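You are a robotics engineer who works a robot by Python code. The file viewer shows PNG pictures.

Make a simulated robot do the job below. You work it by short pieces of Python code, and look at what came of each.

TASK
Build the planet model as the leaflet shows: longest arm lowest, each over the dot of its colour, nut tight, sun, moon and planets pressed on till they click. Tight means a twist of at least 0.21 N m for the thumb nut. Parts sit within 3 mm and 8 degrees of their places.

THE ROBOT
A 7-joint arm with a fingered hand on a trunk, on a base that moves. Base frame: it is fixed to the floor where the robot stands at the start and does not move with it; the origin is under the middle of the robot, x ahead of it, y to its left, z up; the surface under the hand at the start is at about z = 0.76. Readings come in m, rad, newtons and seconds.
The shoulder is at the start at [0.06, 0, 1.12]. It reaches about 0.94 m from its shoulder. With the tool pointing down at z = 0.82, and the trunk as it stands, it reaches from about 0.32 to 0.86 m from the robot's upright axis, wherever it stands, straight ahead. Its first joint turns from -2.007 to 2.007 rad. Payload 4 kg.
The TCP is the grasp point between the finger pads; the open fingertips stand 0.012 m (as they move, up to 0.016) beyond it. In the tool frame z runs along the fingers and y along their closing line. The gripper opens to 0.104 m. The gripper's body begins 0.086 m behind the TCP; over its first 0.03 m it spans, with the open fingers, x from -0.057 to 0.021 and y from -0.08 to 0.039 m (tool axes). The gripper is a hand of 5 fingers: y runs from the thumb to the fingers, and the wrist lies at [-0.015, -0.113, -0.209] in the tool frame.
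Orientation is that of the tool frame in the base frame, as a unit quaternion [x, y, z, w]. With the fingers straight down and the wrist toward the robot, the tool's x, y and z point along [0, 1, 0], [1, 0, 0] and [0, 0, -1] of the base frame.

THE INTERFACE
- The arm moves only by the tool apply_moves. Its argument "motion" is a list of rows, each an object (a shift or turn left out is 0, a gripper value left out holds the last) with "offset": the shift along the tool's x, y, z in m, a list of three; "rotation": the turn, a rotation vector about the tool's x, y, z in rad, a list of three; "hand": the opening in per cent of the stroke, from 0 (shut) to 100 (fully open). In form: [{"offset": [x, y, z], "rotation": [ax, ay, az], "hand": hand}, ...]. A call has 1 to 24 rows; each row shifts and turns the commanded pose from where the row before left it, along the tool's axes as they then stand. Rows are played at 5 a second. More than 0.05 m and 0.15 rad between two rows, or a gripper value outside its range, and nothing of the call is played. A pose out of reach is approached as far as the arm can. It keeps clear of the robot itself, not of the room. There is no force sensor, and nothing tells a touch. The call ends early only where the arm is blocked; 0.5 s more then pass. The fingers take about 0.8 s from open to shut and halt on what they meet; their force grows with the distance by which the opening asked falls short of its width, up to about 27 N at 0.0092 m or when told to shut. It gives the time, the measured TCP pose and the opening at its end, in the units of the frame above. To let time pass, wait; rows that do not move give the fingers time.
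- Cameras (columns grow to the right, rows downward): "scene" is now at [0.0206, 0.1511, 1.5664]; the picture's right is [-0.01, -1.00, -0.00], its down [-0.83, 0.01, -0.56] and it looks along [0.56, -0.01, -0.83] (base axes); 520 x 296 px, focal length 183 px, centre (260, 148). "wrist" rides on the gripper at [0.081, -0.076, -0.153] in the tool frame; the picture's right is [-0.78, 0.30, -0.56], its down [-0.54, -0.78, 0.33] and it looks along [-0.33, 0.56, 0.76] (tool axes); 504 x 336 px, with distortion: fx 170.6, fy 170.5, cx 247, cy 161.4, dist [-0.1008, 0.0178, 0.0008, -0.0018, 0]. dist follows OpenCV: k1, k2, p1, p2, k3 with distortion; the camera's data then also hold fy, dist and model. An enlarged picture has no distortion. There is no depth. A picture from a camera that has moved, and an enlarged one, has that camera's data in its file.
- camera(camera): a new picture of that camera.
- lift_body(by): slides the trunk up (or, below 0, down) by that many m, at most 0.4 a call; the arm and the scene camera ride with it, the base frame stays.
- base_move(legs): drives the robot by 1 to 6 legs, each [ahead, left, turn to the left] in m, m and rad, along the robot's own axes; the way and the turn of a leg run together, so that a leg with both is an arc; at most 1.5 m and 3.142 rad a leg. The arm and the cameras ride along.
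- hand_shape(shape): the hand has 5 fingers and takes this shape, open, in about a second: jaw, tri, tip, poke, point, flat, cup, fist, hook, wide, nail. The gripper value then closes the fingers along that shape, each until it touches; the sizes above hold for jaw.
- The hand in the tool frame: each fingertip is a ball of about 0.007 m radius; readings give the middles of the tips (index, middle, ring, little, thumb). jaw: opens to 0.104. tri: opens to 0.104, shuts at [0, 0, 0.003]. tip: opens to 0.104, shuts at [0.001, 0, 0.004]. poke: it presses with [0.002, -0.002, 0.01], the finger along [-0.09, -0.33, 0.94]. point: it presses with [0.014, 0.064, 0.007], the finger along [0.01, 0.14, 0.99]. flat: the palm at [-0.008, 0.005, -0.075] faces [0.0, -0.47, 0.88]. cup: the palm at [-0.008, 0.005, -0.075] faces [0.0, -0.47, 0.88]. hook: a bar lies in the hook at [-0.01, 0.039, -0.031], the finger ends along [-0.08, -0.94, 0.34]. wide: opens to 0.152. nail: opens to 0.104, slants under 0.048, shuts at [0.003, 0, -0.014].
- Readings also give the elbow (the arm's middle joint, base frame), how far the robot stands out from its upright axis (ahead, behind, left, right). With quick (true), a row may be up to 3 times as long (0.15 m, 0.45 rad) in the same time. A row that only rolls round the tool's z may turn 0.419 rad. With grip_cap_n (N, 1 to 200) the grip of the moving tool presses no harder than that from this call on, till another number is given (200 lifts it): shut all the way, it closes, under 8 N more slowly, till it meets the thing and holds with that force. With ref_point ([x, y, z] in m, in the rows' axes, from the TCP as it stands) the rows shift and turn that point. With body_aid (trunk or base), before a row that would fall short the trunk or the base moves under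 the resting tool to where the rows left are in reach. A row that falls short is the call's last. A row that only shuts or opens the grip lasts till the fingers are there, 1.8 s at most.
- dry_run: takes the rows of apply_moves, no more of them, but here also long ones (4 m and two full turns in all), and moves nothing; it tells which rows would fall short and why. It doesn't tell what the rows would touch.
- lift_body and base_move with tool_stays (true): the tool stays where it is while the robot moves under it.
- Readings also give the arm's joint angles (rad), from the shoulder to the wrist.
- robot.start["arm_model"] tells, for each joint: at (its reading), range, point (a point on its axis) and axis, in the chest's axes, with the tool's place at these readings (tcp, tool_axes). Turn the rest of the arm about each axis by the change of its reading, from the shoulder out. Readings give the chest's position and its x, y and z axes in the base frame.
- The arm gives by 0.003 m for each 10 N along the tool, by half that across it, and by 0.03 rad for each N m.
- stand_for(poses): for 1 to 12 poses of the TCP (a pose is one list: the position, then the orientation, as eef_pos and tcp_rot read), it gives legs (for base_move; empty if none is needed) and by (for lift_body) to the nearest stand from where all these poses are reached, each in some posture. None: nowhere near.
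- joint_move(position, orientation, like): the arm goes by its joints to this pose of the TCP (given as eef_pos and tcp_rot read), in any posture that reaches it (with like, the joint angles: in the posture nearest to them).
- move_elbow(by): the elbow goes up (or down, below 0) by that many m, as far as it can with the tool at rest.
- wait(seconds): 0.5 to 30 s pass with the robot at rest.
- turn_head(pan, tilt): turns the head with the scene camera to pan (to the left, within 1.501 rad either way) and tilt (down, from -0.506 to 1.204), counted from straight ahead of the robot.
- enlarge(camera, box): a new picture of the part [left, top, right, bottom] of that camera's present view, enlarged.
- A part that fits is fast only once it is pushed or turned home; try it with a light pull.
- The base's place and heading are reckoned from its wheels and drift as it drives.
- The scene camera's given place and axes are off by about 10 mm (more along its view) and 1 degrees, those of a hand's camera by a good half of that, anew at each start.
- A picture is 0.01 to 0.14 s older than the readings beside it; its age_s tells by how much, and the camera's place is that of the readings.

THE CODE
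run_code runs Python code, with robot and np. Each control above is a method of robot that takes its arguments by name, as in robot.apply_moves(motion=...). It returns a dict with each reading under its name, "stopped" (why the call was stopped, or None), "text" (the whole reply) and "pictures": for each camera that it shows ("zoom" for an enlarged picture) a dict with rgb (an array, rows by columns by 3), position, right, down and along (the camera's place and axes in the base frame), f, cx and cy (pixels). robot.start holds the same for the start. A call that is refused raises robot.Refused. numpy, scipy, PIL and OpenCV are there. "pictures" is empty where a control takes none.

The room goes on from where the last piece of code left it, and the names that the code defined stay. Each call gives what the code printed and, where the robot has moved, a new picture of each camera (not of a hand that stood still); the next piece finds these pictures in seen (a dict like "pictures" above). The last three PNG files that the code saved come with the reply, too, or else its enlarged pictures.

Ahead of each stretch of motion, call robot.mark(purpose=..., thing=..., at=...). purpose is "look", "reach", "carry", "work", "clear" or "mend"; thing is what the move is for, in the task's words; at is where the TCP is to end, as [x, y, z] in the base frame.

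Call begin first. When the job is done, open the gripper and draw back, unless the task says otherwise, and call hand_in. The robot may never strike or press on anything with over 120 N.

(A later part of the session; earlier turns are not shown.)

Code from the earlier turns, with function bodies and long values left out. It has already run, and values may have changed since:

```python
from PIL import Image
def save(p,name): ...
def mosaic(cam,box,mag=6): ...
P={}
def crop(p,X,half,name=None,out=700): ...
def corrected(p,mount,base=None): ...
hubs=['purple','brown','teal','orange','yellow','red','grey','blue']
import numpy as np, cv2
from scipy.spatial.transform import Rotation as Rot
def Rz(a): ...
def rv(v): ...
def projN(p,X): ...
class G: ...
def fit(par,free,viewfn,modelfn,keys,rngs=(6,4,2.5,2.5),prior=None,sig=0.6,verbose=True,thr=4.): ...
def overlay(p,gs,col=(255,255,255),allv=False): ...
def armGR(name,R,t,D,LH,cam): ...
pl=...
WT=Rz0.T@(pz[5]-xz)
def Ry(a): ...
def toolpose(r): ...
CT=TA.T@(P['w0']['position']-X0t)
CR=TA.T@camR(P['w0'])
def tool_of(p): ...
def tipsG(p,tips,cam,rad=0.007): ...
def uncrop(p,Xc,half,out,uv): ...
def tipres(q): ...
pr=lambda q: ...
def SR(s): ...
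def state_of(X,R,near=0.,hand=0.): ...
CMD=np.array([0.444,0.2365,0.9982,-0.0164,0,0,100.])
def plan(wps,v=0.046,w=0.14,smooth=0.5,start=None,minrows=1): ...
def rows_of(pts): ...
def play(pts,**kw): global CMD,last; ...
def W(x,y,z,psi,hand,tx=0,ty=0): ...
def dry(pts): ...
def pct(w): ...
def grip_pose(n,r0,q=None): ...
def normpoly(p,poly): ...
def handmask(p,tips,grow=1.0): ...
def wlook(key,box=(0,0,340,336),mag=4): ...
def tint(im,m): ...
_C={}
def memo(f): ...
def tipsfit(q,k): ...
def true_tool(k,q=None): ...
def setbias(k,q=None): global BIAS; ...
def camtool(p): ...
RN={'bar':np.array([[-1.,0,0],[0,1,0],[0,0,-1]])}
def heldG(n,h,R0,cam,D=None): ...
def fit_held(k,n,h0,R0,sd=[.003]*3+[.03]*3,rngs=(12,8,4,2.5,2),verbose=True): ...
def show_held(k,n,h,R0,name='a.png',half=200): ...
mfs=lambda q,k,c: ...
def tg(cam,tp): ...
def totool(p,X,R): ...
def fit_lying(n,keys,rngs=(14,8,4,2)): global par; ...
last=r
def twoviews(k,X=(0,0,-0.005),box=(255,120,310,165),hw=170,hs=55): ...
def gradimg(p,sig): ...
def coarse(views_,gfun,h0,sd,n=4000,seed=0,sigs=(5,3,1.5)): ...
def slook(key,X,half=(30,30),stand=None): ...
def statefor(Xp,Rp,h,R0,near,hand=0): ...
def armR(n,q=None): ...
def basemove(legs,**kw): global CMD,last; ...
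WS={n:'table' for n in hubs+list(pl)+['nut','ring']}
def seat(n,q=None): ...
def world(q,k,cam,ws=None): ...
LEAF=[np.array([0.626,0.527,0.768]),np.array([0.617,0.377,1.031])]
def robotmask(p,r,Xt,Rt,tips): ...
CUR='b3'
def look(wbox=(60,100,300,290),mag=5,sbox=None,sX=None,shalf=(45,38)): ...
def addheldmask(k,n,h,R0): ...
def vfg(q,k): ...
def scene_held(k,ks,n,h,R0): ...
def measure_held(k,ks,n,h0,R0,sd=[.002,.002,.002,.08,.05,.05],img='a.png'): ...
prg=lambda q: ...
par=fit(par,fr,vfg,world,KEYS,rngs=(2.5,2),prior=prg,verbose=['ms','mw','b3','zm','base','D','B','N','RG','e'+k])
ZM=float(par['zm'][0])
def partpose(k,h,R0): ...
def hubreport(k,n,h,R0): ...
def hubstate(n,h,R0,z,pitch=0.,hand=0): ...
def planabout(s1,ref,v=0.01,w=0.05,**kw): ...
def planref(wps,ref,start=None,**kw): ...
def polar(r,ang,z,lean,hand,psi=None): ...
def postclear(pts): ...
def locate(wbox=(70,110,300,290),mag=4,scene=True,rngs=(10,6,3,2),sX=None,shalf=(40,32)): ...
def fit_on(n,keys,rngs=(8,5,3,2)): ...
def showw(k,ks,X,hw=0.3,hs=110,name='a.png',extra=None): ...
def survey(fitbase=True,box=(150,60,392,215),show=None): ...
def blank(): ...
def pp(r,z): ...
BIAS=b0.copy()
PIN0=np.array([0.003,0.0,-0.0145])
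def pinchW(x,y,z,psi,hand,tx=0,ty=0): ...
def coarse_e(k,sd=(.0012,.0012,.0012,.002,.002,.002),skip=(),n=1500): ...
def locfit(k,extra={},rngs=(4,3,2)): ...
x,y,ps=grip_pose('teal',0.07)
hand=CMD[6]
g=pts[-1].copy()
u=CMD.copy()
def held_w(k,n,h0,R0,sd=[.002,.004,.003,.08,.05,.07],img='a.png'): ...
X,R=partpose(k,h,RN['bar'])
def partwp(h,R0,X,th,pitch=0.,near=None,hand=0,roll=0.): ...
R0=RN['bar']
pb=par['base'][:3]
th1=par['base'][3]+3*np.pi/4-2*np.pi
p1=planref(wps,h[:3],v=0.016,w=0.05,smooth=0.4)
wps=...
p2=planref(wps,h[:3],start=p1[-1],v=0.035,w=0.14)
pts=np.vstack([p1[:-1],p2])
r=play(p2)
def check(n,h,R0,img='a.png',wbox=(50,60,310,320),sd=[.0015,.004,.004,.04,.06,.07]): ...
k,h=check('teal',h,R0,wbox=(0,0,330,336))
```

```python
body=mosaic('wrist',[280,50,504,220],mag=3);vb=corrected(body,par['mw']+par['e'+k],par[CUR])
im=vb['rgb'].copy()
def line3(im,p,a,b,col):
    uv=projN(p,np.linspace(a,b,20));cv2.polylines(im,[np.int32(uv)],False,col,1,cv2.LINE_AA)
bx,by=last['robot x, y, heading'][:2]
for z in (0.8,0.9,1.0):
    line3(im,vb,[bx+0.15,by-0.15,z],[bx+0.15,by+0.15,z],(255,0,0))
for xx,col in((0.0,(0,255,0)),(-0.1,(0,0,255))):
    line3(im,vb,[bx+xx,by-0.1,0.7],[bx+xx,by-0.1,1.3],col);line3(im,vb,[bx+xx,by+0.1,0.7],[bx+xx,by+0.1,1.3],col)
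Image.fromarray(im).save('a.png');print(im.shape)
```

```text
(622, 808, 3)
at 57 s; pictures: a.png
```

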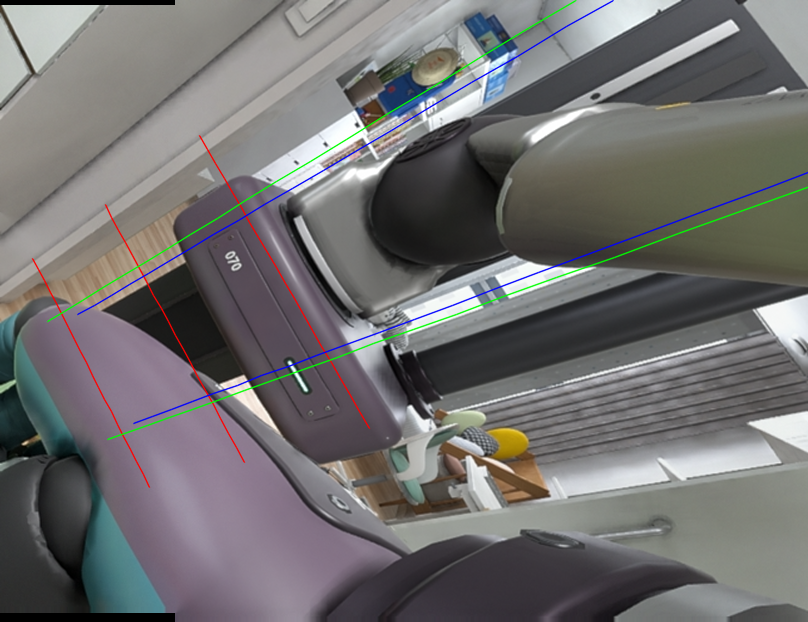

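```python
def hubwp(n,h,R0,z,pitch=0.,hand=0,dxy=(0,0)):
    s=statefor(par['base'][:3],armR(n)@rv([0,pitch,0]),h,R0,CMD[3],hand);s[:3]=par['base'][:3]+[dxy[0],dxy[1],z];return s-BIAS
pts=planref([hubwp('teal',h,R0,0.152,-0.012),hubwp('teal',h,R0,0.1126+0.004,-0.012)],h[:3],v=0.009,w=0.03,smooth=0.3)
pts=np.vstack([pts[:1],planref([hubwp('teal',h,R0,0.153,-0.012)],h[:3],v=0.004,w=0.03,smooth=0)[1:]])
pts=np.vstack([pts,planref([hubwp('teal',h,R0,0.1126+0.004,-0.012)],h[:3],start=pts[-1],v=0.012)[1:]]);print(len(pts))
r=play(pts);print(r['fingertips'])
k,h=check('teal',h,R0,sd=[.001,.002,.002,.03,.03,.04])
```

```text
8
t 58.9 rows 7 meas-cmd mm [-1.6  2.1  0.4] mrad [-5. -5.  8.] w 0.0048 q [-0.393, 1.223, -0.483, 0.85, 0.058, 1.7, 2.456] ["joints allow a turn about the tool's z of: [0.698, -5.76]"] 
[[0.0043, 0.009, -0.0138], [-0.0075, -0.0028, -0.0583], [-0.025, -0.004, -0.0656], [-0.0361, -0.0046, -0.0711], [0.0033, -0.0117, -0.0154]]
n {'w': 74} med|r| 0.27
  h [ 0.0732  0.0001 -0.0054  0.0457  0.0128  0.0078] sd [0.0001 0.0004 0.0005 0.0121 0.0055 0.0026]
  n [0. 0. 0.] sd [0.0005 0.0005 0.0005]
e [-1.5  1.7 -2.2 -0.5  0.2  0.7] [ 0.1  0.3 -0.  -0.3  0.2  0.1]
BIAS mm [ 1.5  2.5 -0.1] mrad [-6.  -5.9  8. ]
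hub in arm axes: off mm [1.08 2.36] over disk 115.1 (seat 25.1) roll,pitch(+=far end down),yaw mrad [ 4. -6. -1.]
at 59 s; pictures: scene, wrist, a.png
```

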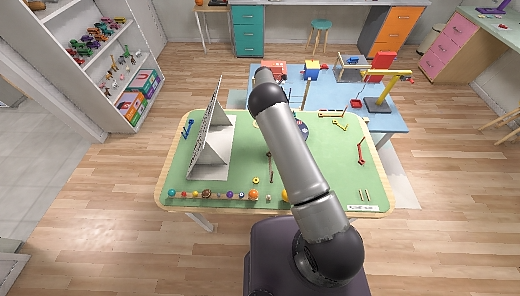

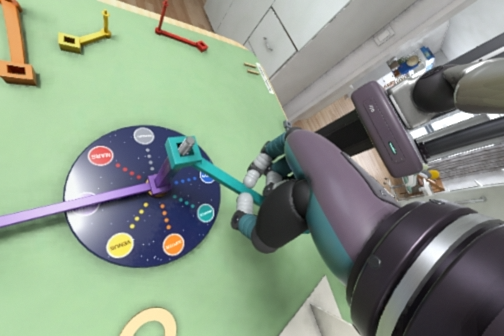

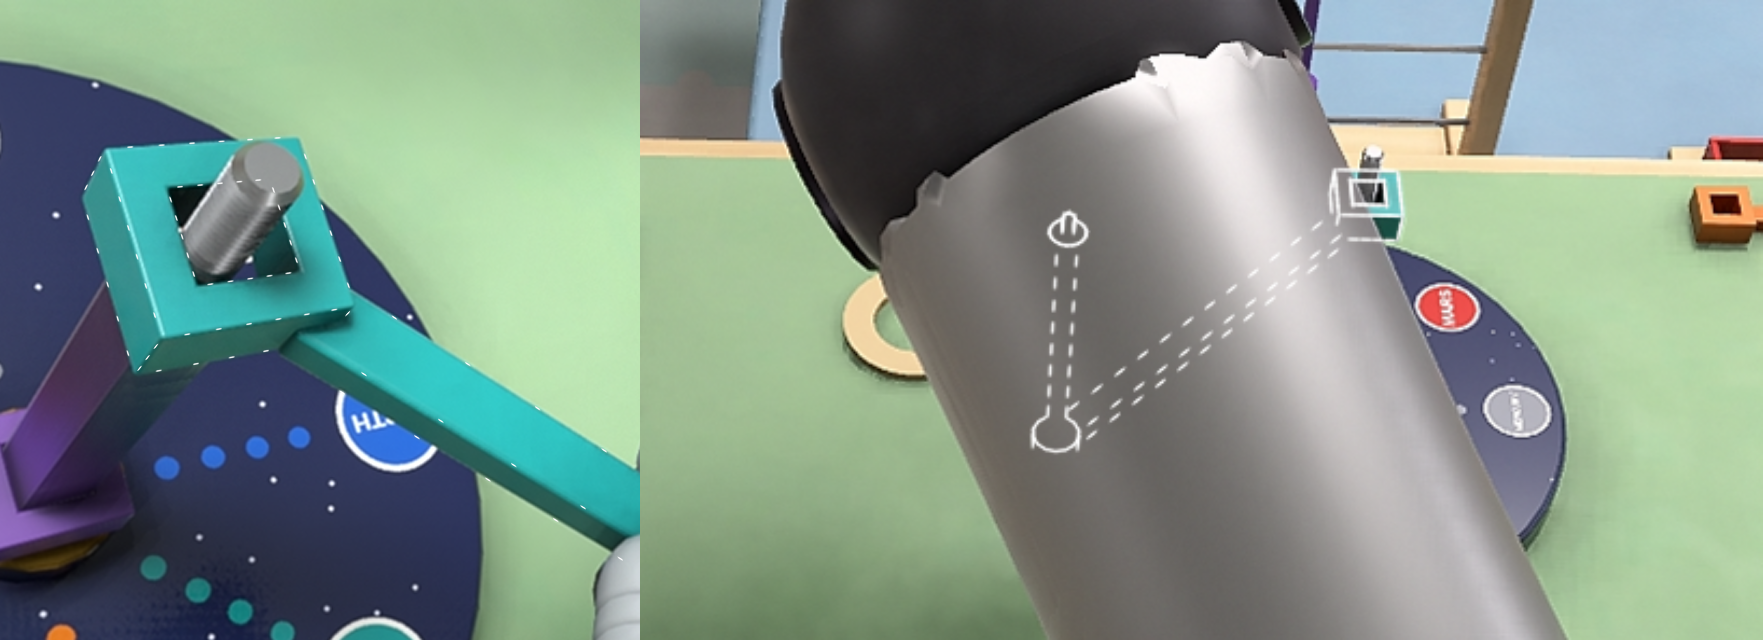

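```python
pts=planref([hubwp('teal',h,R0,0.1126+0.002,-0.015)],h[:3],v=0.002,w=0.02,smooth=0)
r=play(pts);print(r['fingertips'])
def wcheck(n,h,R0,wbox=(50,80,290,290),sd=[.001,.002,.002,.03,.03,.04],img='a.png'):
    k,_=look(wbox=wbox,mag=4);addheldmask(k,n,h,R0);locfit(k)
    h=held_w(k,n,h,R0,sd=sd,img=None);addheldmask(k,n,h,R0);locfit(k);setbias(k);hubreport(k,n,h,R0)
    if img: show_held(k,n,h,R0,name=img,half=P[k]['f']*0.33)
    return k,h
def show_held(k,n,h,R0,name='a.png',half=200):
    v=camtool(P[k]);q=crop(v,h[:3]+rv(h[3:6])@R0@[0.012,0,0.005],half,out=560);Image.fromarray(overlay(q,[heldG(n,h,R0,v['position'])])).save(name)
k,h=wcheck('teal',h,R0)
```

```text
t 59.8 rows 2 meas-cmd mm [-0.2  1.5 -0.6] mrad [-4. -0.  5.] w 0.0048 q [-0.382, 1.229, -0.48, 0.831, 0.063, 1.71, 2.447] ["joints allow a turn about the tool's z of: [0.698, -5.76]"] 
[[0.0043, 0.009, -0.0138], [-0.0075, -0.0028, -0.0583], [-0.025, -0.004, -0.0656], [-0.0361, -0.0046, -0.0711], [0.0033, -0.0117, -0.0154]]
n {'w25': 70} med|r| 0.30
  h [ 0.0731 -0.     -0.0057  0.0456  0.0062  0.0119] sd [0.0001 0.0004 0.0006 0.0137 0.0104 0.006 ]
BIAS mm [ 2.3  2.2 -0.2] mrad [-6.6 -2.6  6.1]
hub in arm axes: off mm [-0.66 -0.13] over disk 114.7 (seat 25.1) roll,pitch(+=far end down),yaw mrad [ -3. -23.  -5.]
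at 60 s; pictures: scene, wrist, a.png
```

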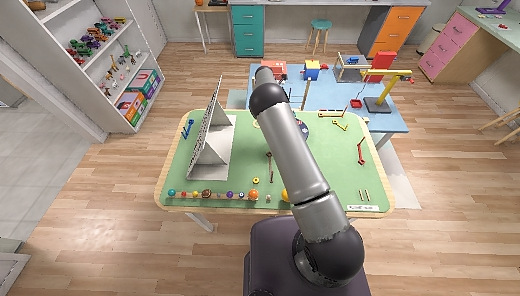

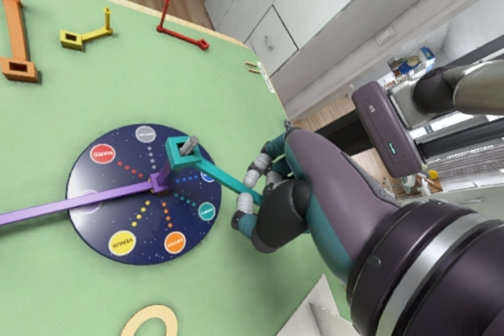

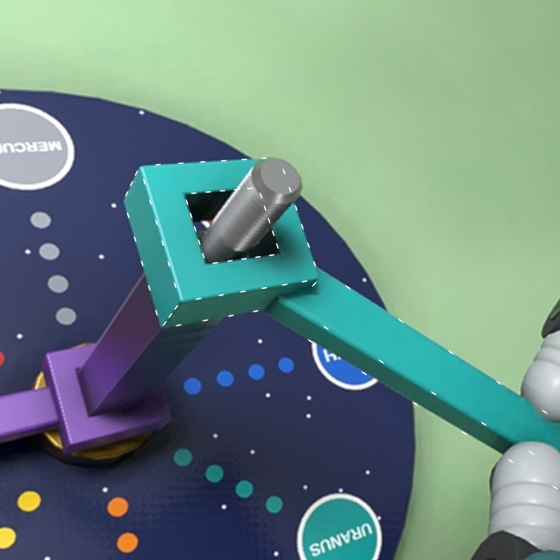

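```python
def hubshift(k,h,R0,z):
    X,R=partpose(k,h,R0);s=CMD.copy();s[:3]+=par['base'][:3]+[0,0,z]-X;return s
a=hubshift(k,h,R0,0.1135);b=hubshift(k,h,R0,0.105);c=hubshift(k,h,R0,0.085)
pts=np.vstack([CMD,a,(a+b)/2,b,plan([c],v=0.007,start=b,smooth=0)[1:]])
r=play(pts);print(r['fingertips'])
k,h=wcheck('teal',h,R0,sd=[.001,.003,.006,.03,.08,.04])
```

```text
t 61.4 rows 6 meas-cmd mm [-0.2  1.5  1.1] mrad [-5. -5.  1.] w 0.0062 q [-0.382, 1.272, -0.473, 0.827, 0.073, 1.669, 2.463] ["joints allow a turn about the tool's z of: [0.698, -5.76]"] 
[[0.0038, 0.0078, -0.0151], [-0.0075, -0.0028, -0.0583], [-0.025, -0.004, -0.0656], [-0.0361, -0.0046, -0.0711], [0.0035, -0.0113, -0.0154]]
n {'w26': 32} med|r| 0.49
  h [ 0.0725 -0.0001 -0.0225 -0.0229  0.029   0.0892] sd [0.0003 0.0008 0.0009 0.0281 0.0186 0.0102]
BIAS mm [2.6 1.6 2.4] mrad [-5.6 -2.1  1.3]
hub in arm axes: off mm [-0.48 -0.57] over disk 104.5 (seat 25.1) roll,pitch(+=far end down),yaw mrad [ 62.   5. -80.]
at 61 s; pictures: scene, wrist, a.png
```

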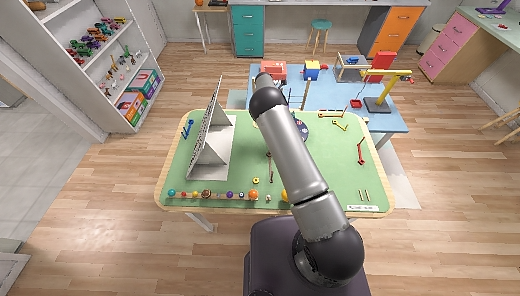

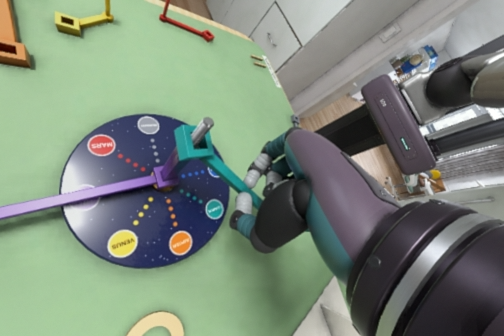

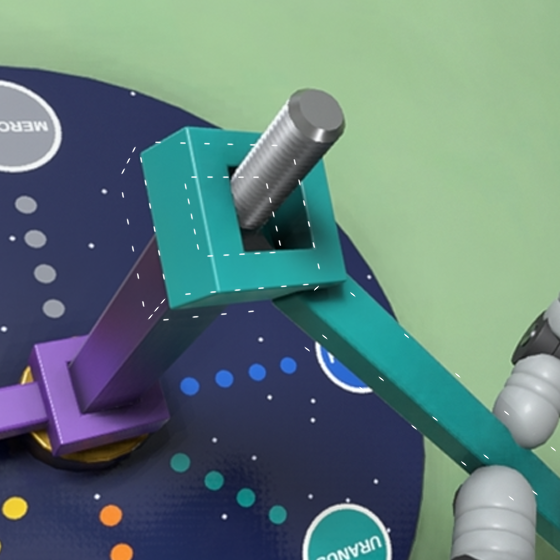

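```python
h=held_w(k,'teal',[0.070,0,-0.028,0.045,0.3,0.0],R0,sd=[.003,.003,.003,.05,.05,.06],img=None);hubreport(k,'teal',h,R0)
robot.mark(purpose='mend',thing='teal (Uranus) arm',at=list(CMD[:3]+[0,0,0.028]))
s=CMD.copy();s[2]+=0.0285
r=play(plan([s],v=0.008));print(r['fingertips'])
k,h=wcheck('teal',[0.073,0,-0.005,0.045,0.0,0.01],R0,sd=[.002,.003,.005,.04,.08,.05])
```

```text
n {'w26': 69} med|r| 0.25
  h [ 0.0719  0.0008 -0.0279  0.0384  0.2965  0.0281] sd [0.0001 0.0004 0.0005 0.0117 0.0096 0.0062]
hub in arm axes: off mm [-0.    0.14] over disk 109.9 (seat 25.1) roll,pitch(+=far end down),yaw mrad [ -1. 271. -14.]
t 63.0 rows 5 meas-cmd mm [-1.1  2.1 -0.6] mrad [-4. -0.  5.] w 0.0051 q [-0.384, 1.229, -0.482, 0.836, 0.065, 1.705, 2.445] ["joints allow a turn about the tool's z of: [0.698, -5.76]"] 
[[0.0036, 0.008, -0.0138], [-0.0075, -0.0028, -0.0583], [-0.025, -0.004, -0.0656], [-0.0361, -0.0046, -0.0711], [0.0023, -0.011, -0.0147]]
n {'w27': 69} med|r| 0.21
  h [ 0.073  -0.0006 -0.0054  0.1501 -0.0027  0.0175] sd [0.0001 0.0004 0.0007 0.0129 0.0094 0.0061]
BIAS mm [ 2.3  1.5 -0.3] mrad [-6.4 -2.   6.3]
hub in arm axes: off mm [-0.37 -0.05] over disk 113.1 (seat 25.1) roll,pitch(+=far end down),yaw mrad [-108.  -32.  -12.]
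at 63 s; pictures: scene, wrist, a.png
```

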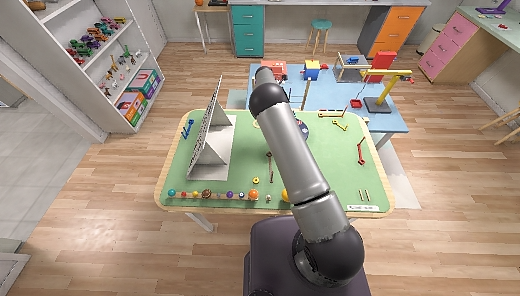

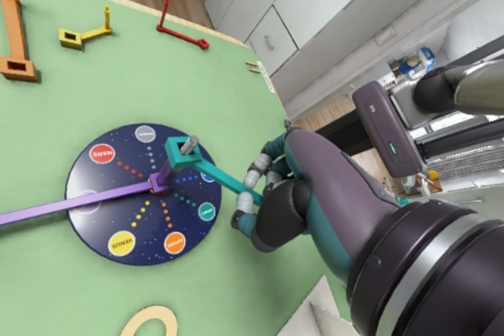

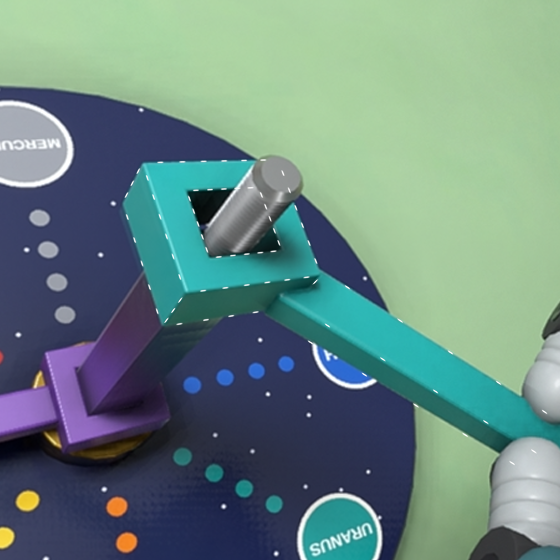

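```python
def baseG(pose,B,cam):
    g=G(Rz(pose[3])@rv([pose[4],pose[5],0]),pose[:3],cam);Rd,th,Ro,ro,rc,hc,ps,hs,rp,ht,r0,dr,rs=B
    g.cyl([0,0],Rd,-th,0,0)
    for i in range(8):
        d=Rz(i*np.pi/4)@[1.,0,0];g.circ(d*Ro,ro,20,1,tag='dot')
        for j in range(4): g.circ(d*(r0+dr*j),rs,6,0.6,tag='sdot')
    g.circ([0,0,hc],rc,20,0.3,tag='col');g.cyl([0,0],rc,0,hc,0)
    q=g.sq((0,0),ps,hs,0,4,0.4,tag='posttop')
    ang=[np.arctan2(-g.c[0]*(p_[1]-g.c[1])+g.c[1]*(p_[0]-g.c[0]),(-g.c[:2])@(p_[:2]-g.c[:2])) for p_ in q]
    for i in (np.argmax(ang),np.argmin(ang)): g.seg([*q[i][:2],hc],q[i],22,0.8,0.03,tag='post')
    g.box([0,0,(hs+hc)/2],[ps,ps,hs-hc]);g.cyl([0,0],rp,hs+0.002,ht-0.001,10,1,m=0.05,tag='pin');g.circ([0,0,ht],rp-0.001,14,0.6,tag='pintop')
    return g
baseG=memo(baseG);_C.clear()
par['B'][7]=0.111
CK=['w11','w12','w13','w19','w20','w23']
print([kk for kk in P if kk[0]=='w'])
for kk in ['w19','w20','w23']: print(kk,P[kk]['ws']['purple'],P[kk]['ws']['teal'],P[kk]['cmd'])
```

```text
['w0', 'w1', 'w2', 'w3', 'w4', 'w5', 'w6', 'w7', 'w8', 'w9', 'w11', 'w12', 'w13', 'w14', 'w15', 'w16', 'w17', 'w18', 'w20', 'w21', 'w22', 'w23', 'w24', 'w25', 'w26', 'w27']
Traceback (most recent call last):
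  File "code63", line 18, in <module>
    for kk in ['w19','w20','w23']: print(kk,P[kk]['ws']['purple'],P[kk]['ws']['teal'],P[kk]['cmd'])
                                            ~^^^^
KeyError: 'w19'
at 63 s; pictures: none, as the robot has not moved
```

```python
par['dpurple_now']=par['dpurple'].copy()
for kk in ['w18','w20']: P[kk]['ws']=dict(P[kk]['ws'],purple='hand')
def occl(k):
    "held or moved arm as an occluder, by its mask"
    return None
# the pin sticks out above the hub in w15,w16,w24,w25,w27: free it from the hub's mask
for kk in ['w15','w16','w24','w25','w27']:
    v=vfg(par,kk);m=P[kk]['mask2'].astype(np.uint8);zz=par['base'][2]+(0.132 if kk not in('w16',) else 0.09)
    a,b=projN(v,np.array([[*par['base'][:2],zz+0.003],[*par['base'][:2],par['base'][2]+0.148]]))
    cv2.line(m,tuple(np.int32(a).tolist()),tuple(np.int32(b).tolist()),0,50);P[kk]['mask3']=m>0
def mpost(q,k,cam):
    g=baseG(q['base'],q['B'],cam);return [g]
def vpost(q,k):
    p=vfg(q,k)
    if 'mask3' in P[k]: p['mask']=P[k]['mask']|P[k]['mask3']
    return p
CK=['w11','w12','w15','w16','w18','w20','w23','w24','w25','w27']
f={'B':[0,0,0,.001,.001,0,.001,.003,.001,.003,.001,.001,.001],'base':[0,0,0,0,.005,.005]};f.update({'e'+kk:[.002]*3+[.003]*3 for kk in CK})
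q=fit(par,f,vpost,mpost,CK,rngs=(5,3,2),verbose=['B','base'])
for kk in CK: print(kk,np.round((q['e'+kk]-par['e'+kk])*1e3,1))
ims=[]
for kk,zz in(('w18',0.118),('w20',0.125),('w27',0.13),('w12',0.115)):
    c=crop(vpost(q,kk),par['base'][:3]+[0,0,zz],130 if kk in('w18','w20') else 90,out=450);ims.append(overlay(c,mpost(q,kk,c['position'])))
Image.fromarray(np.hstack(ims)).save('a.png')
```

```text
n {'w11': 396, 'w12': 395, 'w15': 391, 'w16': 372, 'w18': 308, 'w20': 261, 'w23': 348, 'w24': 328, 'w25': 320, 'w27': 323} med|r| 0.21
  B [0.1001 0.019  0.0821 0.014  0.016  0.012  0.0121 0.1124 0.004  0.1472
 0.028  0.0101 0.0025] sd [0.     0.0001 0.     0.0002 0.     0.0001 0.     0.     0.    ]
  base [ 0.6847  0.0237  0.7843 -0.0593 -0.0004  0.0003] sd [0.0009 0.0009]
w11 [ 0.1  0.1  0.1  0.2 -0.3  0.1]
w12 [ 0.1 -0.1  0.  -0.2 -0.4 -0.1]
w15 [ 0.2 -0.1  0.1 -0.5 -0.9 -0.1]
w16 [ 0.1 -0.1  0.1 -0.5 -0.5 -0.2]
w18 [-0.   0.   0.1  0.1 -0.2 -0.3]
w20 [ 0.  -0.   0.1 -0.1 -0.4 -0.4]
w23 [ 0.3 -0.1  0.1 -0.2 -1.  -0.3]
w24 [-0.  -0.1 -0.  -0.6  0.2 -0.1]
w25 [-0.  -0.1  0.  -0.5  0.   0. ]
w27 [-0.  -0.3  0.  -0.9  0.1 -0.4]
at 63 s; pictures: a.png
```

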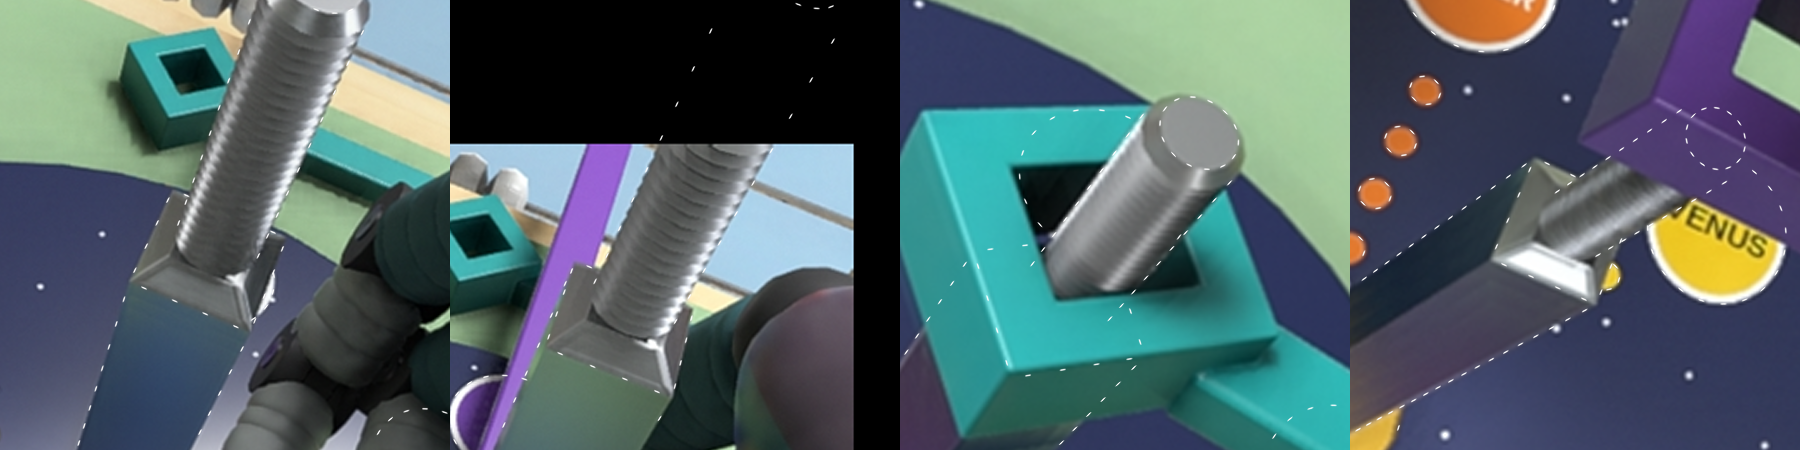

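```python
par['B']=q['B'].copy();par['dpurple']=par['dpurple_now']
def jointfit(k,n,h,R0,rngs=(3,2,2),extra={}):
    def mdl(q,kk,cam):
        X,R=true_tool(kk,q);return world(q,kk,cam)+[armGR(n,R@rv(q['h'][3:])@R0,X+R@q['h'][:3],q['D'],q['LH'+n],cam)]
    P[k].pop('mask2',None);q=dict(par,h=np.array(h,float))
    q=fit(q,{'e'+k:[.001]*3+[.002]*3,'h':[.002]*3+[.05]*3,**extra},vfg,mdl,[k],rngs=rngs,verbose=False,thr=3)
    h=q.pop('h');par.update(q);addheldmask(k,n,h,R0);return h
def wcheck(n,h,R0,wbox=(50,80,290,290),sd=[.001,.002,.002,.03,.03,.04],img='a.png'):
    k,_=look(wbox=wbox,mag=5);h=held_w(k,n,h,R0,sd=sd,img=None);addheldmask(k,n,h,R0);locfit(k)
    h=jointfit(k,n,h,R0);print('h',h);setbias(k);hubreport(k,n,h,R0)
    if img: show_held(k,n,h,R0,name=img,half=P[k]['f']*0.33)
    return k,h
h=jointfit(k,'teal',h,R0);setbias(k);hubreport(k,'teal',h,R0)
a=hubwp('teal',h,R0,0.1128,-0.03);b=hubwp('teal',h,R0,0.107,-0.03)
p1=planref([a],h[:3],v=0.002,w=0.04,smooth=0);p2=planref([b],h[:3],start=p1[-1],v=0.002,smooth=0)
r=play(np.vstack([p1,p2[1:]]));print(r['fingertips'])
k,h=wcheck('teal',h,R0,sd=[.001,.003,.004,.05,.06,.04])
```

```text
BIAS mm [ 2.3  1.4 -0.2] mrad [-6.5 -1.1  6.3]
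hub in arm axes: off mm [-0.46  0.03] over disk 113.1 (seat 25.1) roll,pitch(+=far end down),yaw mrad [-109.  -33.  -12.]
t 65.0 rows 6 meas-cmd mm [-2.5  1.3  0.9] mrad [-2. -5.  5.] w 0.0052 q [-0.382, 1.318, -0.496, 0.712, 0.028, 1.827, 2.442] ["joints allow a turn about the tool's z of: [0.349, -5.061]"] 
[[0.0042, 0.008, -0.0151], [-0.0075, -0.0028, -0.0583], [-0.025, -0.004, -0.0656], [-0.0361, -0.0046, -0.0711], [0.0023, -0.011, -0.0147]]
n {'w28': 70} med|r| 0.29
  h [ 0.0731  0.0004 -0.0076  0.1554  0.0329  0.0247] sd [0.0001 0.0004 0.0005 0.0106 0.0075 0.005 ]
h [ 0.0731  0.0004 -0.0075  0.1555  0.0335  0.024 ]
BIAS mm [2.5 2.2 0.2] mrad [-3.1 -2.9  7.7]
hub in arm axes: off mm [0.19 0.17] over disk 109.4 (seat 25.1) roll,pitch(+=far end down),yaw mrad [-3.  6. -1.]
at 65 s; pictures: scene, wrist, a.png
```

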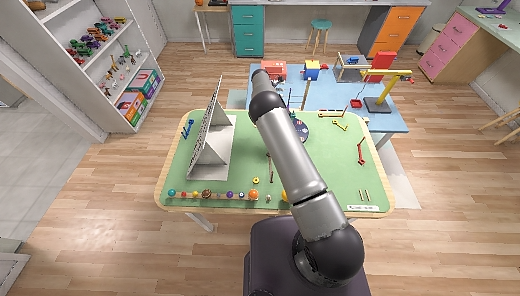

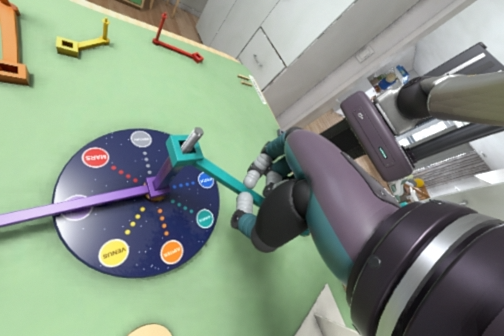

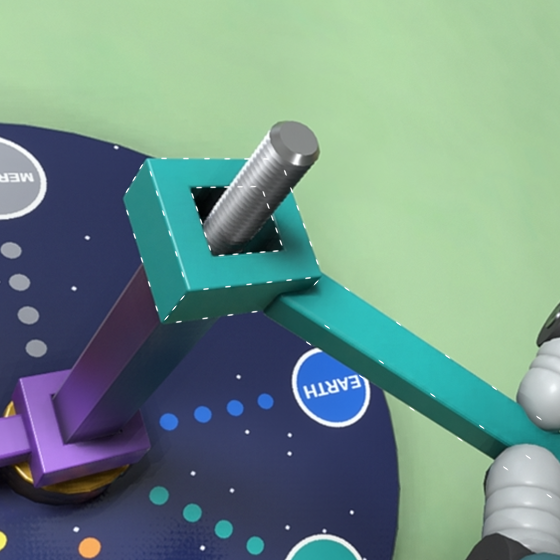

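```python
a=hubwp('teal',h,R0,0.1094,-0.02,dxy=(armR('teal')@[-0.0002,0,0])[:2]);b=a.copy();b[2]-=0.008
p1=planref([a],h[:3],v=0.002,w=0.04,smooth=0);p2=planref([b],h[:3],start=p1[-1],v=0.003,smooth=0)
r=play(np.vstack([p1,p2[1:]]));print(r['fingertips'])
k,h=wcheck('teal',h,R0,sd=[.001,.003,.004,.05,.06,.04])
```

```text
t 66.1 rows 4 meas-cmd mm [-1.9  0.7 -0.1] mrad [-5. -2.  5.] w 0.0049 q [-0.368, 1.337, -0.487, 0.691, 0.035, 1.84, 2.429] ["joints allow a turn about the tool's z of: [0.175, -4.887]"] 
[[0.0042, 0.0084, -0.0133], [-0.0075, -0.0028, -0.0583], [-0.025, -0.004, -0.0656], [-0.0361, -0.0046, -0.0711], [0.0023, -0.011, -0.0147]]
n {'w29': 67} med|r| 0.49
  h [ 0.0735 -0.0009 -0.0086  0.1653  0.0458  0.0044] sd [0.0001 0.0004 0.0006 0.0107 0.0078 0.0052]
h [ 0.0735 -0.0009 -0.0085  0.165   0.0457  0.0044]
BIAS mm [ 1.5  2.  -0.4] mrad [-4.9 -2.7  5.7]
hub in arm axes: off mm [-0.04 -0.27] over disk 101.5 (seat 25.1) roll,pitch(+=far end down),yaw mrad [-12.  -8.  18.]
at 70 s; pictures: scene, wrist, a.png
```

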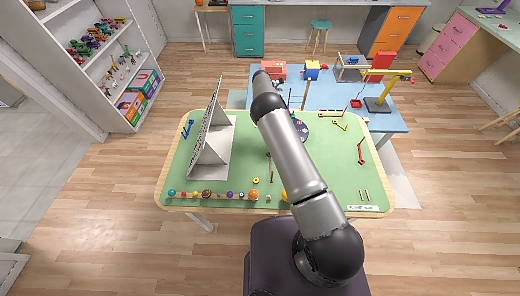

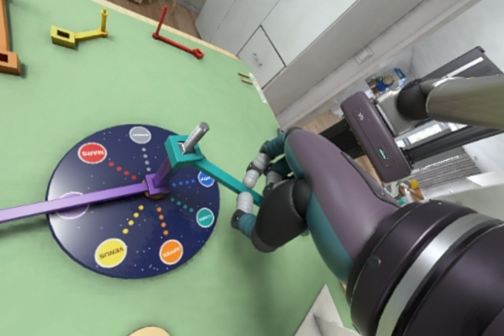

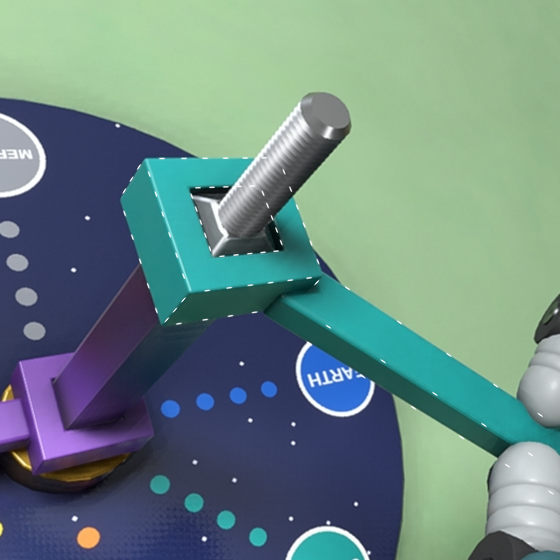

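```python
WS['teal']='on';par['dteal']=np.array([0,0,0.076,0,0,0.07])
at=par['base'][3]+3*np.pi/4-2*np.pi;zb=par['base'][2];op=pct(0.0215)
robot.mark(purpose='work',thing='teal (Uranus) arm',at=[pb[0],pb[1],zb+0.033])
o=CMD.copy();o[6]=op
wps=[polar(0.066,at,zb+0.128,0.03,op),polar(0.03,at,zb+0.132,0.24,op),polar(0.003,at,zb+0.130,0.35,op)]
pts=np.vstack([CMD,o,planref(wps,PIN0,start=o,v=0.018,w=0.1)]);print(len(pts),postclear(pts));dry(pts)
r=play(pts);print(r['fingertips'])
def locate(wbox=(50,80,290,290),mag=4,extra={},rngs=(4,3,2)):
    k,_=look(wbox=wbox,mag=mag);locfit(k,extra,rngs);setbias(k);return k
def fit_on(n,k,sd=[.0002,.0002,.003,.02,.04,.04]):
    "pose of an arm on the post"
    v=vfg(par,k);R_=armR(n);d0=par.get('d'+n,np.zeros(6));s0=seat(n)
    h0=np.r_[s0[:3]+d0[:3],R_@[d0[4],d0[5],d0[3]]]
    hh=coarse([v],lambda h,c:armGR(n,rv(h[3:])@R_,h[:3],par['D'],par['LH'+n],c),h0,[sd[0],sd[1],sd[2],sd[4],sd[4],sd[3]],n=1500)
    e=R_.T@hh[3:];par['d'+n]=np.r_[hh[:3]-s0[:3],e[2],e[0],e[1]]
    par.update(fit(par,{'d'+n:sd},vfg,world,[k],rngs=(4,3,2),verbose=False,thr=2.5))
    print(n,'off seat mm',np.round(par['d'+n][:3]*1e3,1),'yaw,roll,pitch mrad',np.round(par['d'+n][3:]*1e3))
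k=locate();fit_on('teal',k)
X,R=true_tool(k);tp=np.array(last['fingertips']);print('tips in arm axes',[np.round(armR('teal').T@(X+R@tp[i]-pb)*1e3,1) for i in(0,4)])
showw(k,None,pb+[0,0,0.11],hw=0.35)
```

```text
10 [1 1 1 1 1 1 1 1 1 1]
dry: every row is in reach
fingertips at the last pose, as now bent (base frame): [[0.675, 0.02, 0.914], [0.666, 0.047, 0.951], [0.654, 0.061, 0.953], [0.647, 0.071, 0.954], [0.689, 0.033, 0.915]]
t 73.1 rows 9 meas-cmd mm [ 0.5  2.5 -1.1] mrad [-1. -0.  8.] w 0.0223 q [-0.443, 1.255, -0.62, 0.876, -0.03, 1.473, 2.632] ["joints allow a turn about the tool's z of: [0.524, -6.283]"] 
[[0.0021, 0.018, -0.0138], [-0.0081, -0.0041, -0.0471], [-0.0249, -0.0068, -0.0544], [-0.037, -0.0091, -0.0617], [0.0022, -0.019, -0.0152]]
BIAS mm [ 2.8  2.4 -1.1] mrad [-5.9 -0.5  8.3]
teal off seat mm [ 0.1 -0.1 76.4] yaw,roll,pitch mrad [-4.  6. 66.]
tips in arm axes [array([  2.9,  16.7, 128.4]), array([  3.3, -20.3, 129.7])]
at 73 s; pictures: scene, wrist, a.png
```

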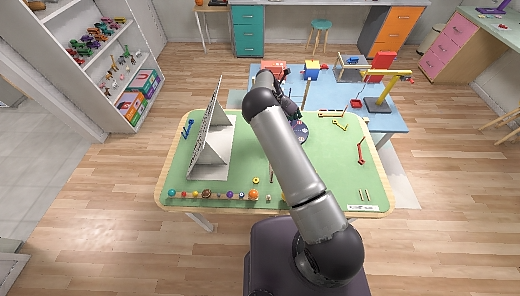

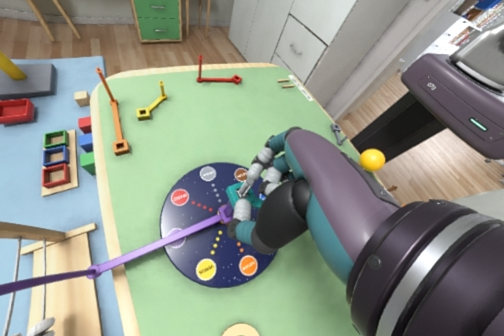

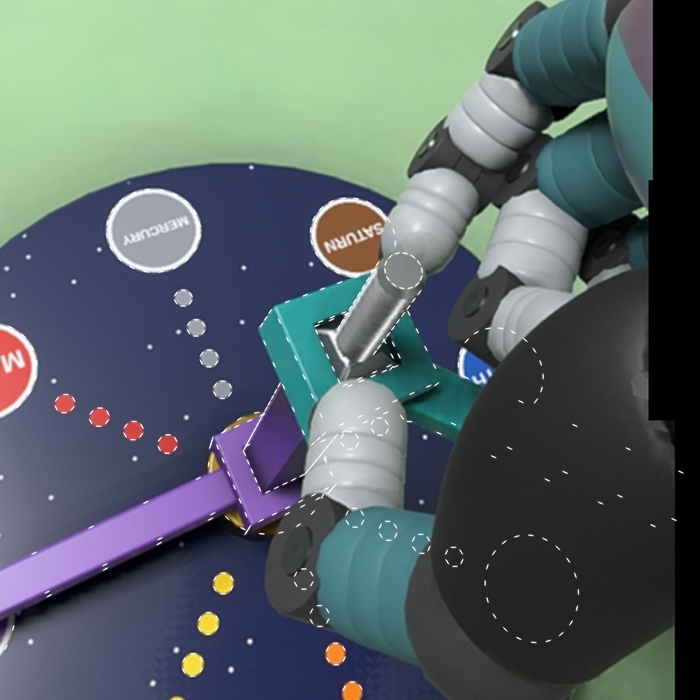

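```python
body2=mosaic('wrist',[340,30,504,200],mag=3);vb2=corrected(body2,par['mw']+par['e'+k],par[CUR]);save(vb2,'b.png')
tp=np.array(last['fingertips']);PIN=(tp[0]+tp[4])/2;op=pct(0.0184);zs=seat('teal')[2]+0.013
p1=planref([polar(0.001,at,zb+0.126,0.36,op)],PIN,v=0.002,smooth=0)
p2=planref([polar(0.001,at,zs+0.0105-0.0015,0.36,op)],PIN,start=p1[-1],v=0.011,smooth=0.7);print(postclear(p2))
b0=BIAS.copy();r=play(np.vstack([p1,p2[1:]]));print(r['fingertips'])
par['dteal']=np.zeros(6);par['dpurple']=np.zeros(6)
k=locate(extra={'dpurple':[.0002,.0002,.0003,.01,.01,.02]});print('bias change',np.round((BIAS-b0)*1e3,1),par['dpurple']);fit_on('teal',k)
X,R=true_tool(k);tp=np.array(last['fingertips']);print('tips in arm axes',[np.round(armR('teal').T@(X+R@tp[i]-pb)*1e3,1) for i in(0,4)])
showw(k,None,pb+[0,0,0.03],hw=0.35)
```

```text
[1.    1.    1.    1.    1.    0.026 0.025 0.025 0.025 0.025]
t 75.9 rows 12 meas-cmd mm [-0.9  2.7  1.2] mrad [-3. -1.  5.] w 0.0186 q [-0.428, 1.396, -0.6, 0.838, -0.005, 1.384, 2.7] ["joints allow a turn about the tool's z of: [0.524, -2.269]"] 
[[0.0037, 0.0162, -0.0138], [-0.0098, -0.0044, -0.0472], [-0.0243, -0.0069, -0.0555], [-0.0361, -0.0081, -0.0619], [0.003, -0.017, -0.0154]]
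BIAS mm [1.6 2.7 1. ] mrad [-6.7 -2.1  8. ]
bias change [-1.2  0.4  2.1 -0.9 -1.6 -0.3  0. ] [-0.0001 -0.0001  0.0001  0.0006  0.0012 -0.0069]
teal off seat mm [0.  0.  0.4] yaw,roll,pitch mrad [-10.   7.   5.]
tips in arm axes [array([ 0.4, 17.3, 49.1]), array([  1.5, -15.9,  50.3])]
at 79 s; pictures: scene, wrist, b.png, a.png
```

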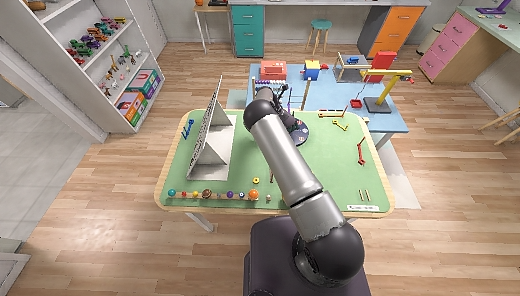

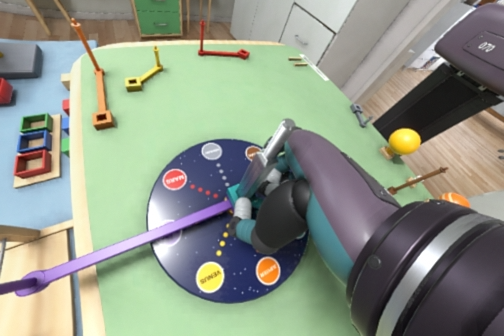

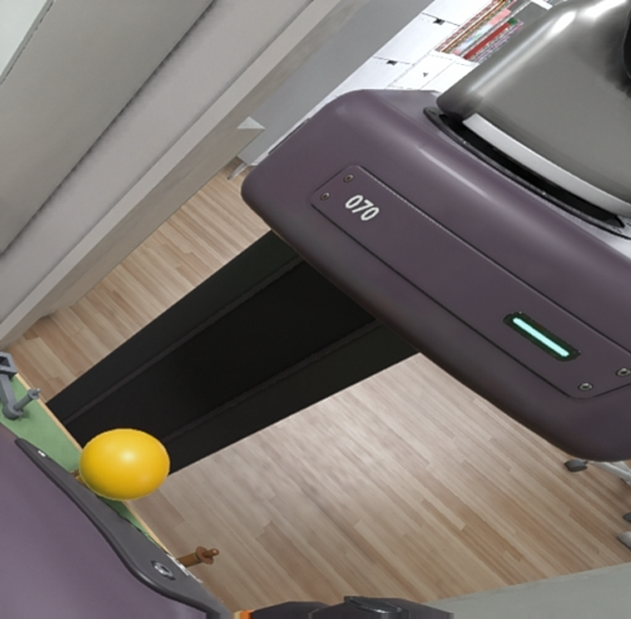

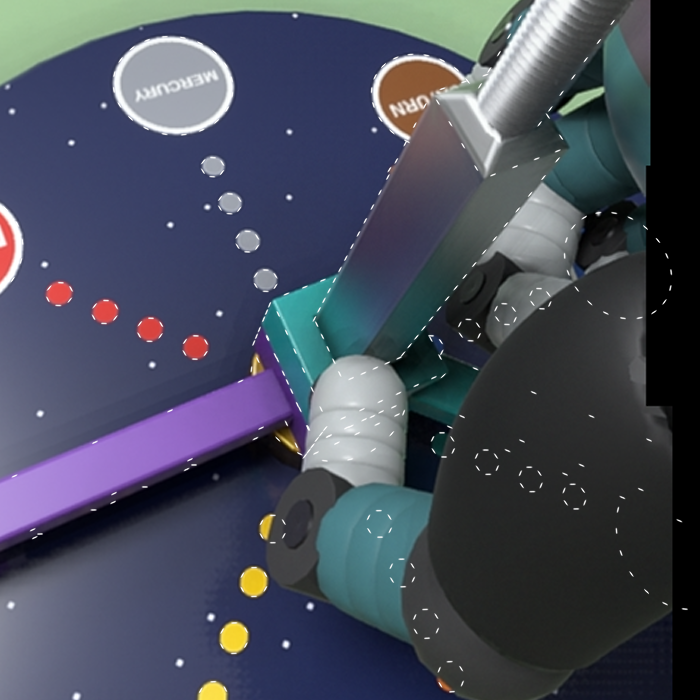

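```python
BIAS=b0.copy();par['pitch']=np.array([0.01315]);par['dteal']=np.array([0,0,0,0,0,0.03]);par['dpurple']=np.array([0,0,0,0,0,0.02])
def chain(a,b,ra,rb,n=None):
    a=np.array(a,float);b=np.array(b,float);n=n or int(np.linalg.norm(b-a)/(0.6*min(ra,rb)))+2;u=np.linspace(0,1,n)[:,None]
    return np.c_[a+(b-a)*u,ra+(rb-ra)*u]
def handS(shape,w):
    S={}
    S['palm']=np.vstack([chain([.009,.024,-.085],[-.046,.022,-.085],.012,.012),chain([.003,-.003,-.095],[-.039,-.003,-.095],.018,.018),chain([.002,-.035,-.113],[-.037,-.035,-.113],.019,.019)])
    S['wrist']=chain([-.015,-.062,-.141],WT,.036,.047)
    S['cam']=np.vstack([[*(CT-0.012*CR[:,2]),.03],chain(CT,[.02,-.095,-.195],.012,.012)])
    curl=lambda x:np.vstack([chain([x,.024,-.085],[x,.028,-.045],.0105,.0105),chain([x,.028,-.045],[x,.002,-.040],.0105,.009),chain([x,.002,-.04],[x,-.006,-.055],.009,.008)])
    a=w/2+0.007
    if shape=='nail' and w<0.048:
        ti=np.array([.003,a,-.014]);tt=np.array([.003,-a,-.015]);pip=ti+[.003,.030,-.022];ip=tt+[-.004,-.023,0]
        S['index']=np.vstack([chain(ti,ti+[0,.018,0],.0075,.009),chain(ti+[0,.018,0],pip,.009,.0105),chain(pip,[.009,.024,-.085],.0105,.0105)])
        S['thumb']=np.vstack([chain(tt,ip,.0078,.0105),chain(ip,[-.003,-.048-0.2*a,-.052],.0105,.014),chain([-.003,-.048-0.2*a,-.052],[-.002,-.035,-.085],.015,.019)])
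        S['curl']=np.vstack([curl(-.010),curl(-.027),curl(-.044)])
    else:
        def fing(x,xk): 
            ti=np.array([x,a,.004]);pip=np.array([(x+xk)/2,0.6*a+.027,-.040]);return np.vstack([chain(ti,pip,.0075,.0105),chain(pip,[xk,.024,-.085],.0105,.0105)])
        tt=np.array([0,-a,.003]);ip=np.array([-.001,-0.85*a-.014,-.015]);mp=np.array([-.002,-.4*a-.028,-.052])
        S['thumb']=np.vstack([chain(tt,ip,.0078,.0105),chain(ip,mp,.0105,.014),chain(mp,[-.002,-.035,-.085],.015,.019)])
        if shape=='tri': S['index']=np.vstack([fing(.009,.009),fing(-.009,-.01)]);S['curl']=np.vstack([curl(-.027),curl(-.044)])
        else: S['index']=fing(.001,.009);S['curl']=np.vstack([curl(-.010),curl(-.027),curl(-.044)])
    return S
def armS(n,X,R):
    LH=par['LH'+n];o=[chain([0,0,.0065],[.001,0,.0065],.0145,.0145,1),chain([.014,0,.004],[LH[2] if n=='blue' else LH[0],0,.004],.0055,.0055),np.array([[LH[0],0,.004,.0085]])]
    for l,hh in [(LH[0],LH[1])]+([(LH[2],LH[3])] if n=='blue' else []): o+=[chain([l,0,.008],[l,0,hh+.005],.0035,.0035),np.array([[l,0,hh,.006]])]
    o=np.vstack(o);o[:,:3]=o[:,:3]@R.T+X;return o
def obstacles(skip=()):
    O={};pb=par['base'][:3]
    O['post']=np.vstack([chain(pb+[0,0,.012],pb+[0,0,.108],.0078,.0078),chain(pb+[0,0,.112],pb+[0,0,.1435],.0042,.0042)])
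    for n in hubs:
        if WS[n]=='table': O[n]=armS(n,np.r_[par[n][:2],ZM],Rz(par[n][3]))
        elif WS[n]=='on': O[n]=armS(n,seat(n)[:3]+par.get('d'+n,np.zeros(6))[:3],armR(n))
    for n in pl:
        if WS[n]!='hand': O[n]=np.array([par[n]])+([0,0,0,0.004] if n=='Saturn' else 0)
    if WS['nut']=='table': O['nut']=np.array([[*par['nut'][:2],ZM+.004,.015]])
    d=Rz(-0.058)@[1,0,0]
    O['leaflet']=np.vstack([chain(p-0.212*d,p+0.212*d,.008,.008,40) for p in np.linspace(LEAF[0],LEAF[1],24)]+[chain(np.array([x_,0.358-0.058*(x_-0.5),.77]),[x_,0.42-0.058*(x_-0.5),.965],.005,.005) for x_ in(.495,.735)])
    return {k:v for k,v in O.items() if k not in skip}
def clear(pts,shape=None,skip=(),held=None,top=4,w=None):
    shape=shape or last['shape'];O=obstacles(skip);res={}
    dense=np.vstack([np.linspace(a,b,3,endpoint=False) for a,b in zip(pts[:-1],pts[1:])]+[pts[-1:]])
    for i,s in enumerate(dense):
        s=s+BIAS;R=SR(s);S=handS(shape,w if w is not None else s[6]*0.00104)
        if held is not None: S['HELD']=held
        for hk,H in S.items():
            Xw=H[:,:3]@R.T+s[:3]
            for ok,Ob in O.items():
                d=(np.linalg.norm(Xw[:,None]-Ob[None,:,:3],axis=2)-H[:,3:]-Ob[None,:,3]).min()
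                if d<res.get((hk,ok),(1,))[0]: res[hk,ok]=(d,i/3)
            r_=np.linalg.norm(Xw[:,:2]-par['base'][:2],axis=1)-0.1;dz=Xw[:,2]-par['base'][2]
            d=(np.hypot(np.maximum(r_,0),np.maximum(dz,0))-H[:,3]).min()
            if d<res.get((hk,'disk'),(1,))[0]: res[hk,'disk']=(d,i/3)
    o=sorted(res.items(),key=lambda a:a[1][0])[:top]
    print('clear (%d rows):'%(len(pts)-1),'; '.join('%s-%s %.0fmm@%.1f'%(a,b,d*1e3,i) for (a,b),(d,i) in o));return o[0][1][0]
x,y,ps=grip_pose('brown',0.04);ps=ps if abs(ps-CMD[3])<np.pi else ps-2*np.pi*np.sign(ps-CMD[3]);print(x,y,ps,CMD)
op=CMD[6]
wps=[polar(0.012,at,zs+0.02,0.36,op),polar(0.035,at+0.25,zs+0.035,0.25,op,psi=CMD[3]+0.1),W(0.60,0.035,0.87,-1.95,op),W(0.52,0.055,0.865,-1.65,op),W(x-0.003,y-0.012,0.825,ps,op),W(x,y,ZM+0.033,ps,op)]
pts=planref(wps,PIN0,v=0.035);clear(pts[2:],top=6);dry(pts)
```

```text
0.49911392478198724 0.14294207119059457 -1.564201862813324 [ 0.683   0.0195  0.8181 -2.4096 -0.2687 -0.2473 17.6923]
clear (10 rows): thumb-post 16mm@0.0; index-brown 20mm@10.0; thumb-brown 20mm@10.0; index-post 21mm@0.0; thumb-teal 27mm@0.0; palm-post 29mm@0.0
dry: every row is in reach
fingertips at the last pose, as now bent (base frame): [[0.496, 0.127, 0.8], [0.483, 0.147, 0.833], [0.468, 0.15, 0.842], [0.456, 0.15, 0.848], [0.495, 0.16, 0.801]]
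at 81 s; pictures: scene, wrist
```

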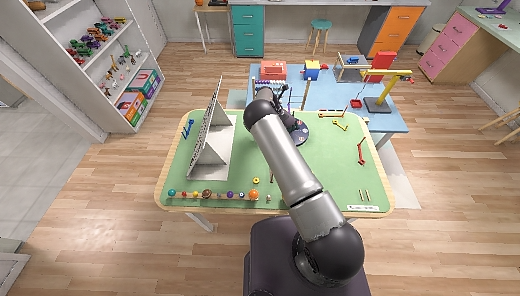

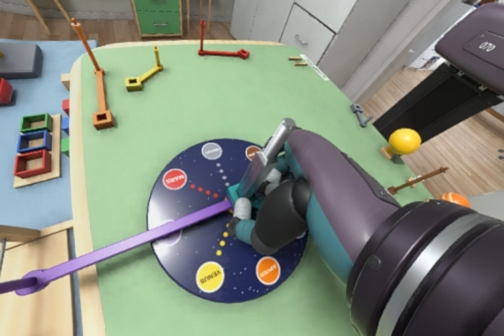

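```python
p1=planref([polar(0.006,at,zs+0.018,0.36,op),polar(0.022,at,zs+0.025,0.34,op)],PIN0,v=0.012,smooth=0)
p2=planref(wps[1:],PIN0,start=p1[-1],v=0.035,smooth=0.4);pts=np.vstack([p1,p2[1:]]);clear(pts[2:])
robot.mark(purpose='reach',thing='brown (Saturn) arm',at=[x,y,ZM-0.005])
r=play(pts);print(r['elbow'])
k=locate(wbox=(0,20,300,320),extra={'brown':[.001,.001,0,.005,0,0],'dteal':[.0002,.0002,.0005,.01,.01,.02]});print(par['brown'],par['dteal'])
body3=mosaic('wrist',[330,0,504,200],mag=3);vb3=corrected(body3,par['mw']+par['e'+k],par[CUR]);save(vb3,'b.png')
showw(k,None,[x+0.04,y,ZM],hw=0.7)
```

```text
clear (12 rows): index-post 6mm@0.0; thumb-post 6mm@0.0; index-teal 12mm@0.0; thumb-teal 13mm@0.0
t 85.1 rows 14 meas-cmd mm [-2.4  3.6  0.5] mrad [-4. -2.  4.] w 0.0177 q [-0.836, 1.051, -0.428, 1.721, -0.264, 0.773, 2.323] ["joints allow a turn about the tool's z of: [1.92, -4.887]"] 
[0.2926, 0.273, 1.2973]
BIAS mm [0.1 5.6 0. ] mrad [-5.1 -3.5  3.4]
[ 0.539   0.1432  0.7666 -3.1364  0.      0.    ] [-0.     -0.     -0.0001 -0.0009  0.0052  0.0366]
at 85 s; pictures: scene, wrist, b.png, a.png
```

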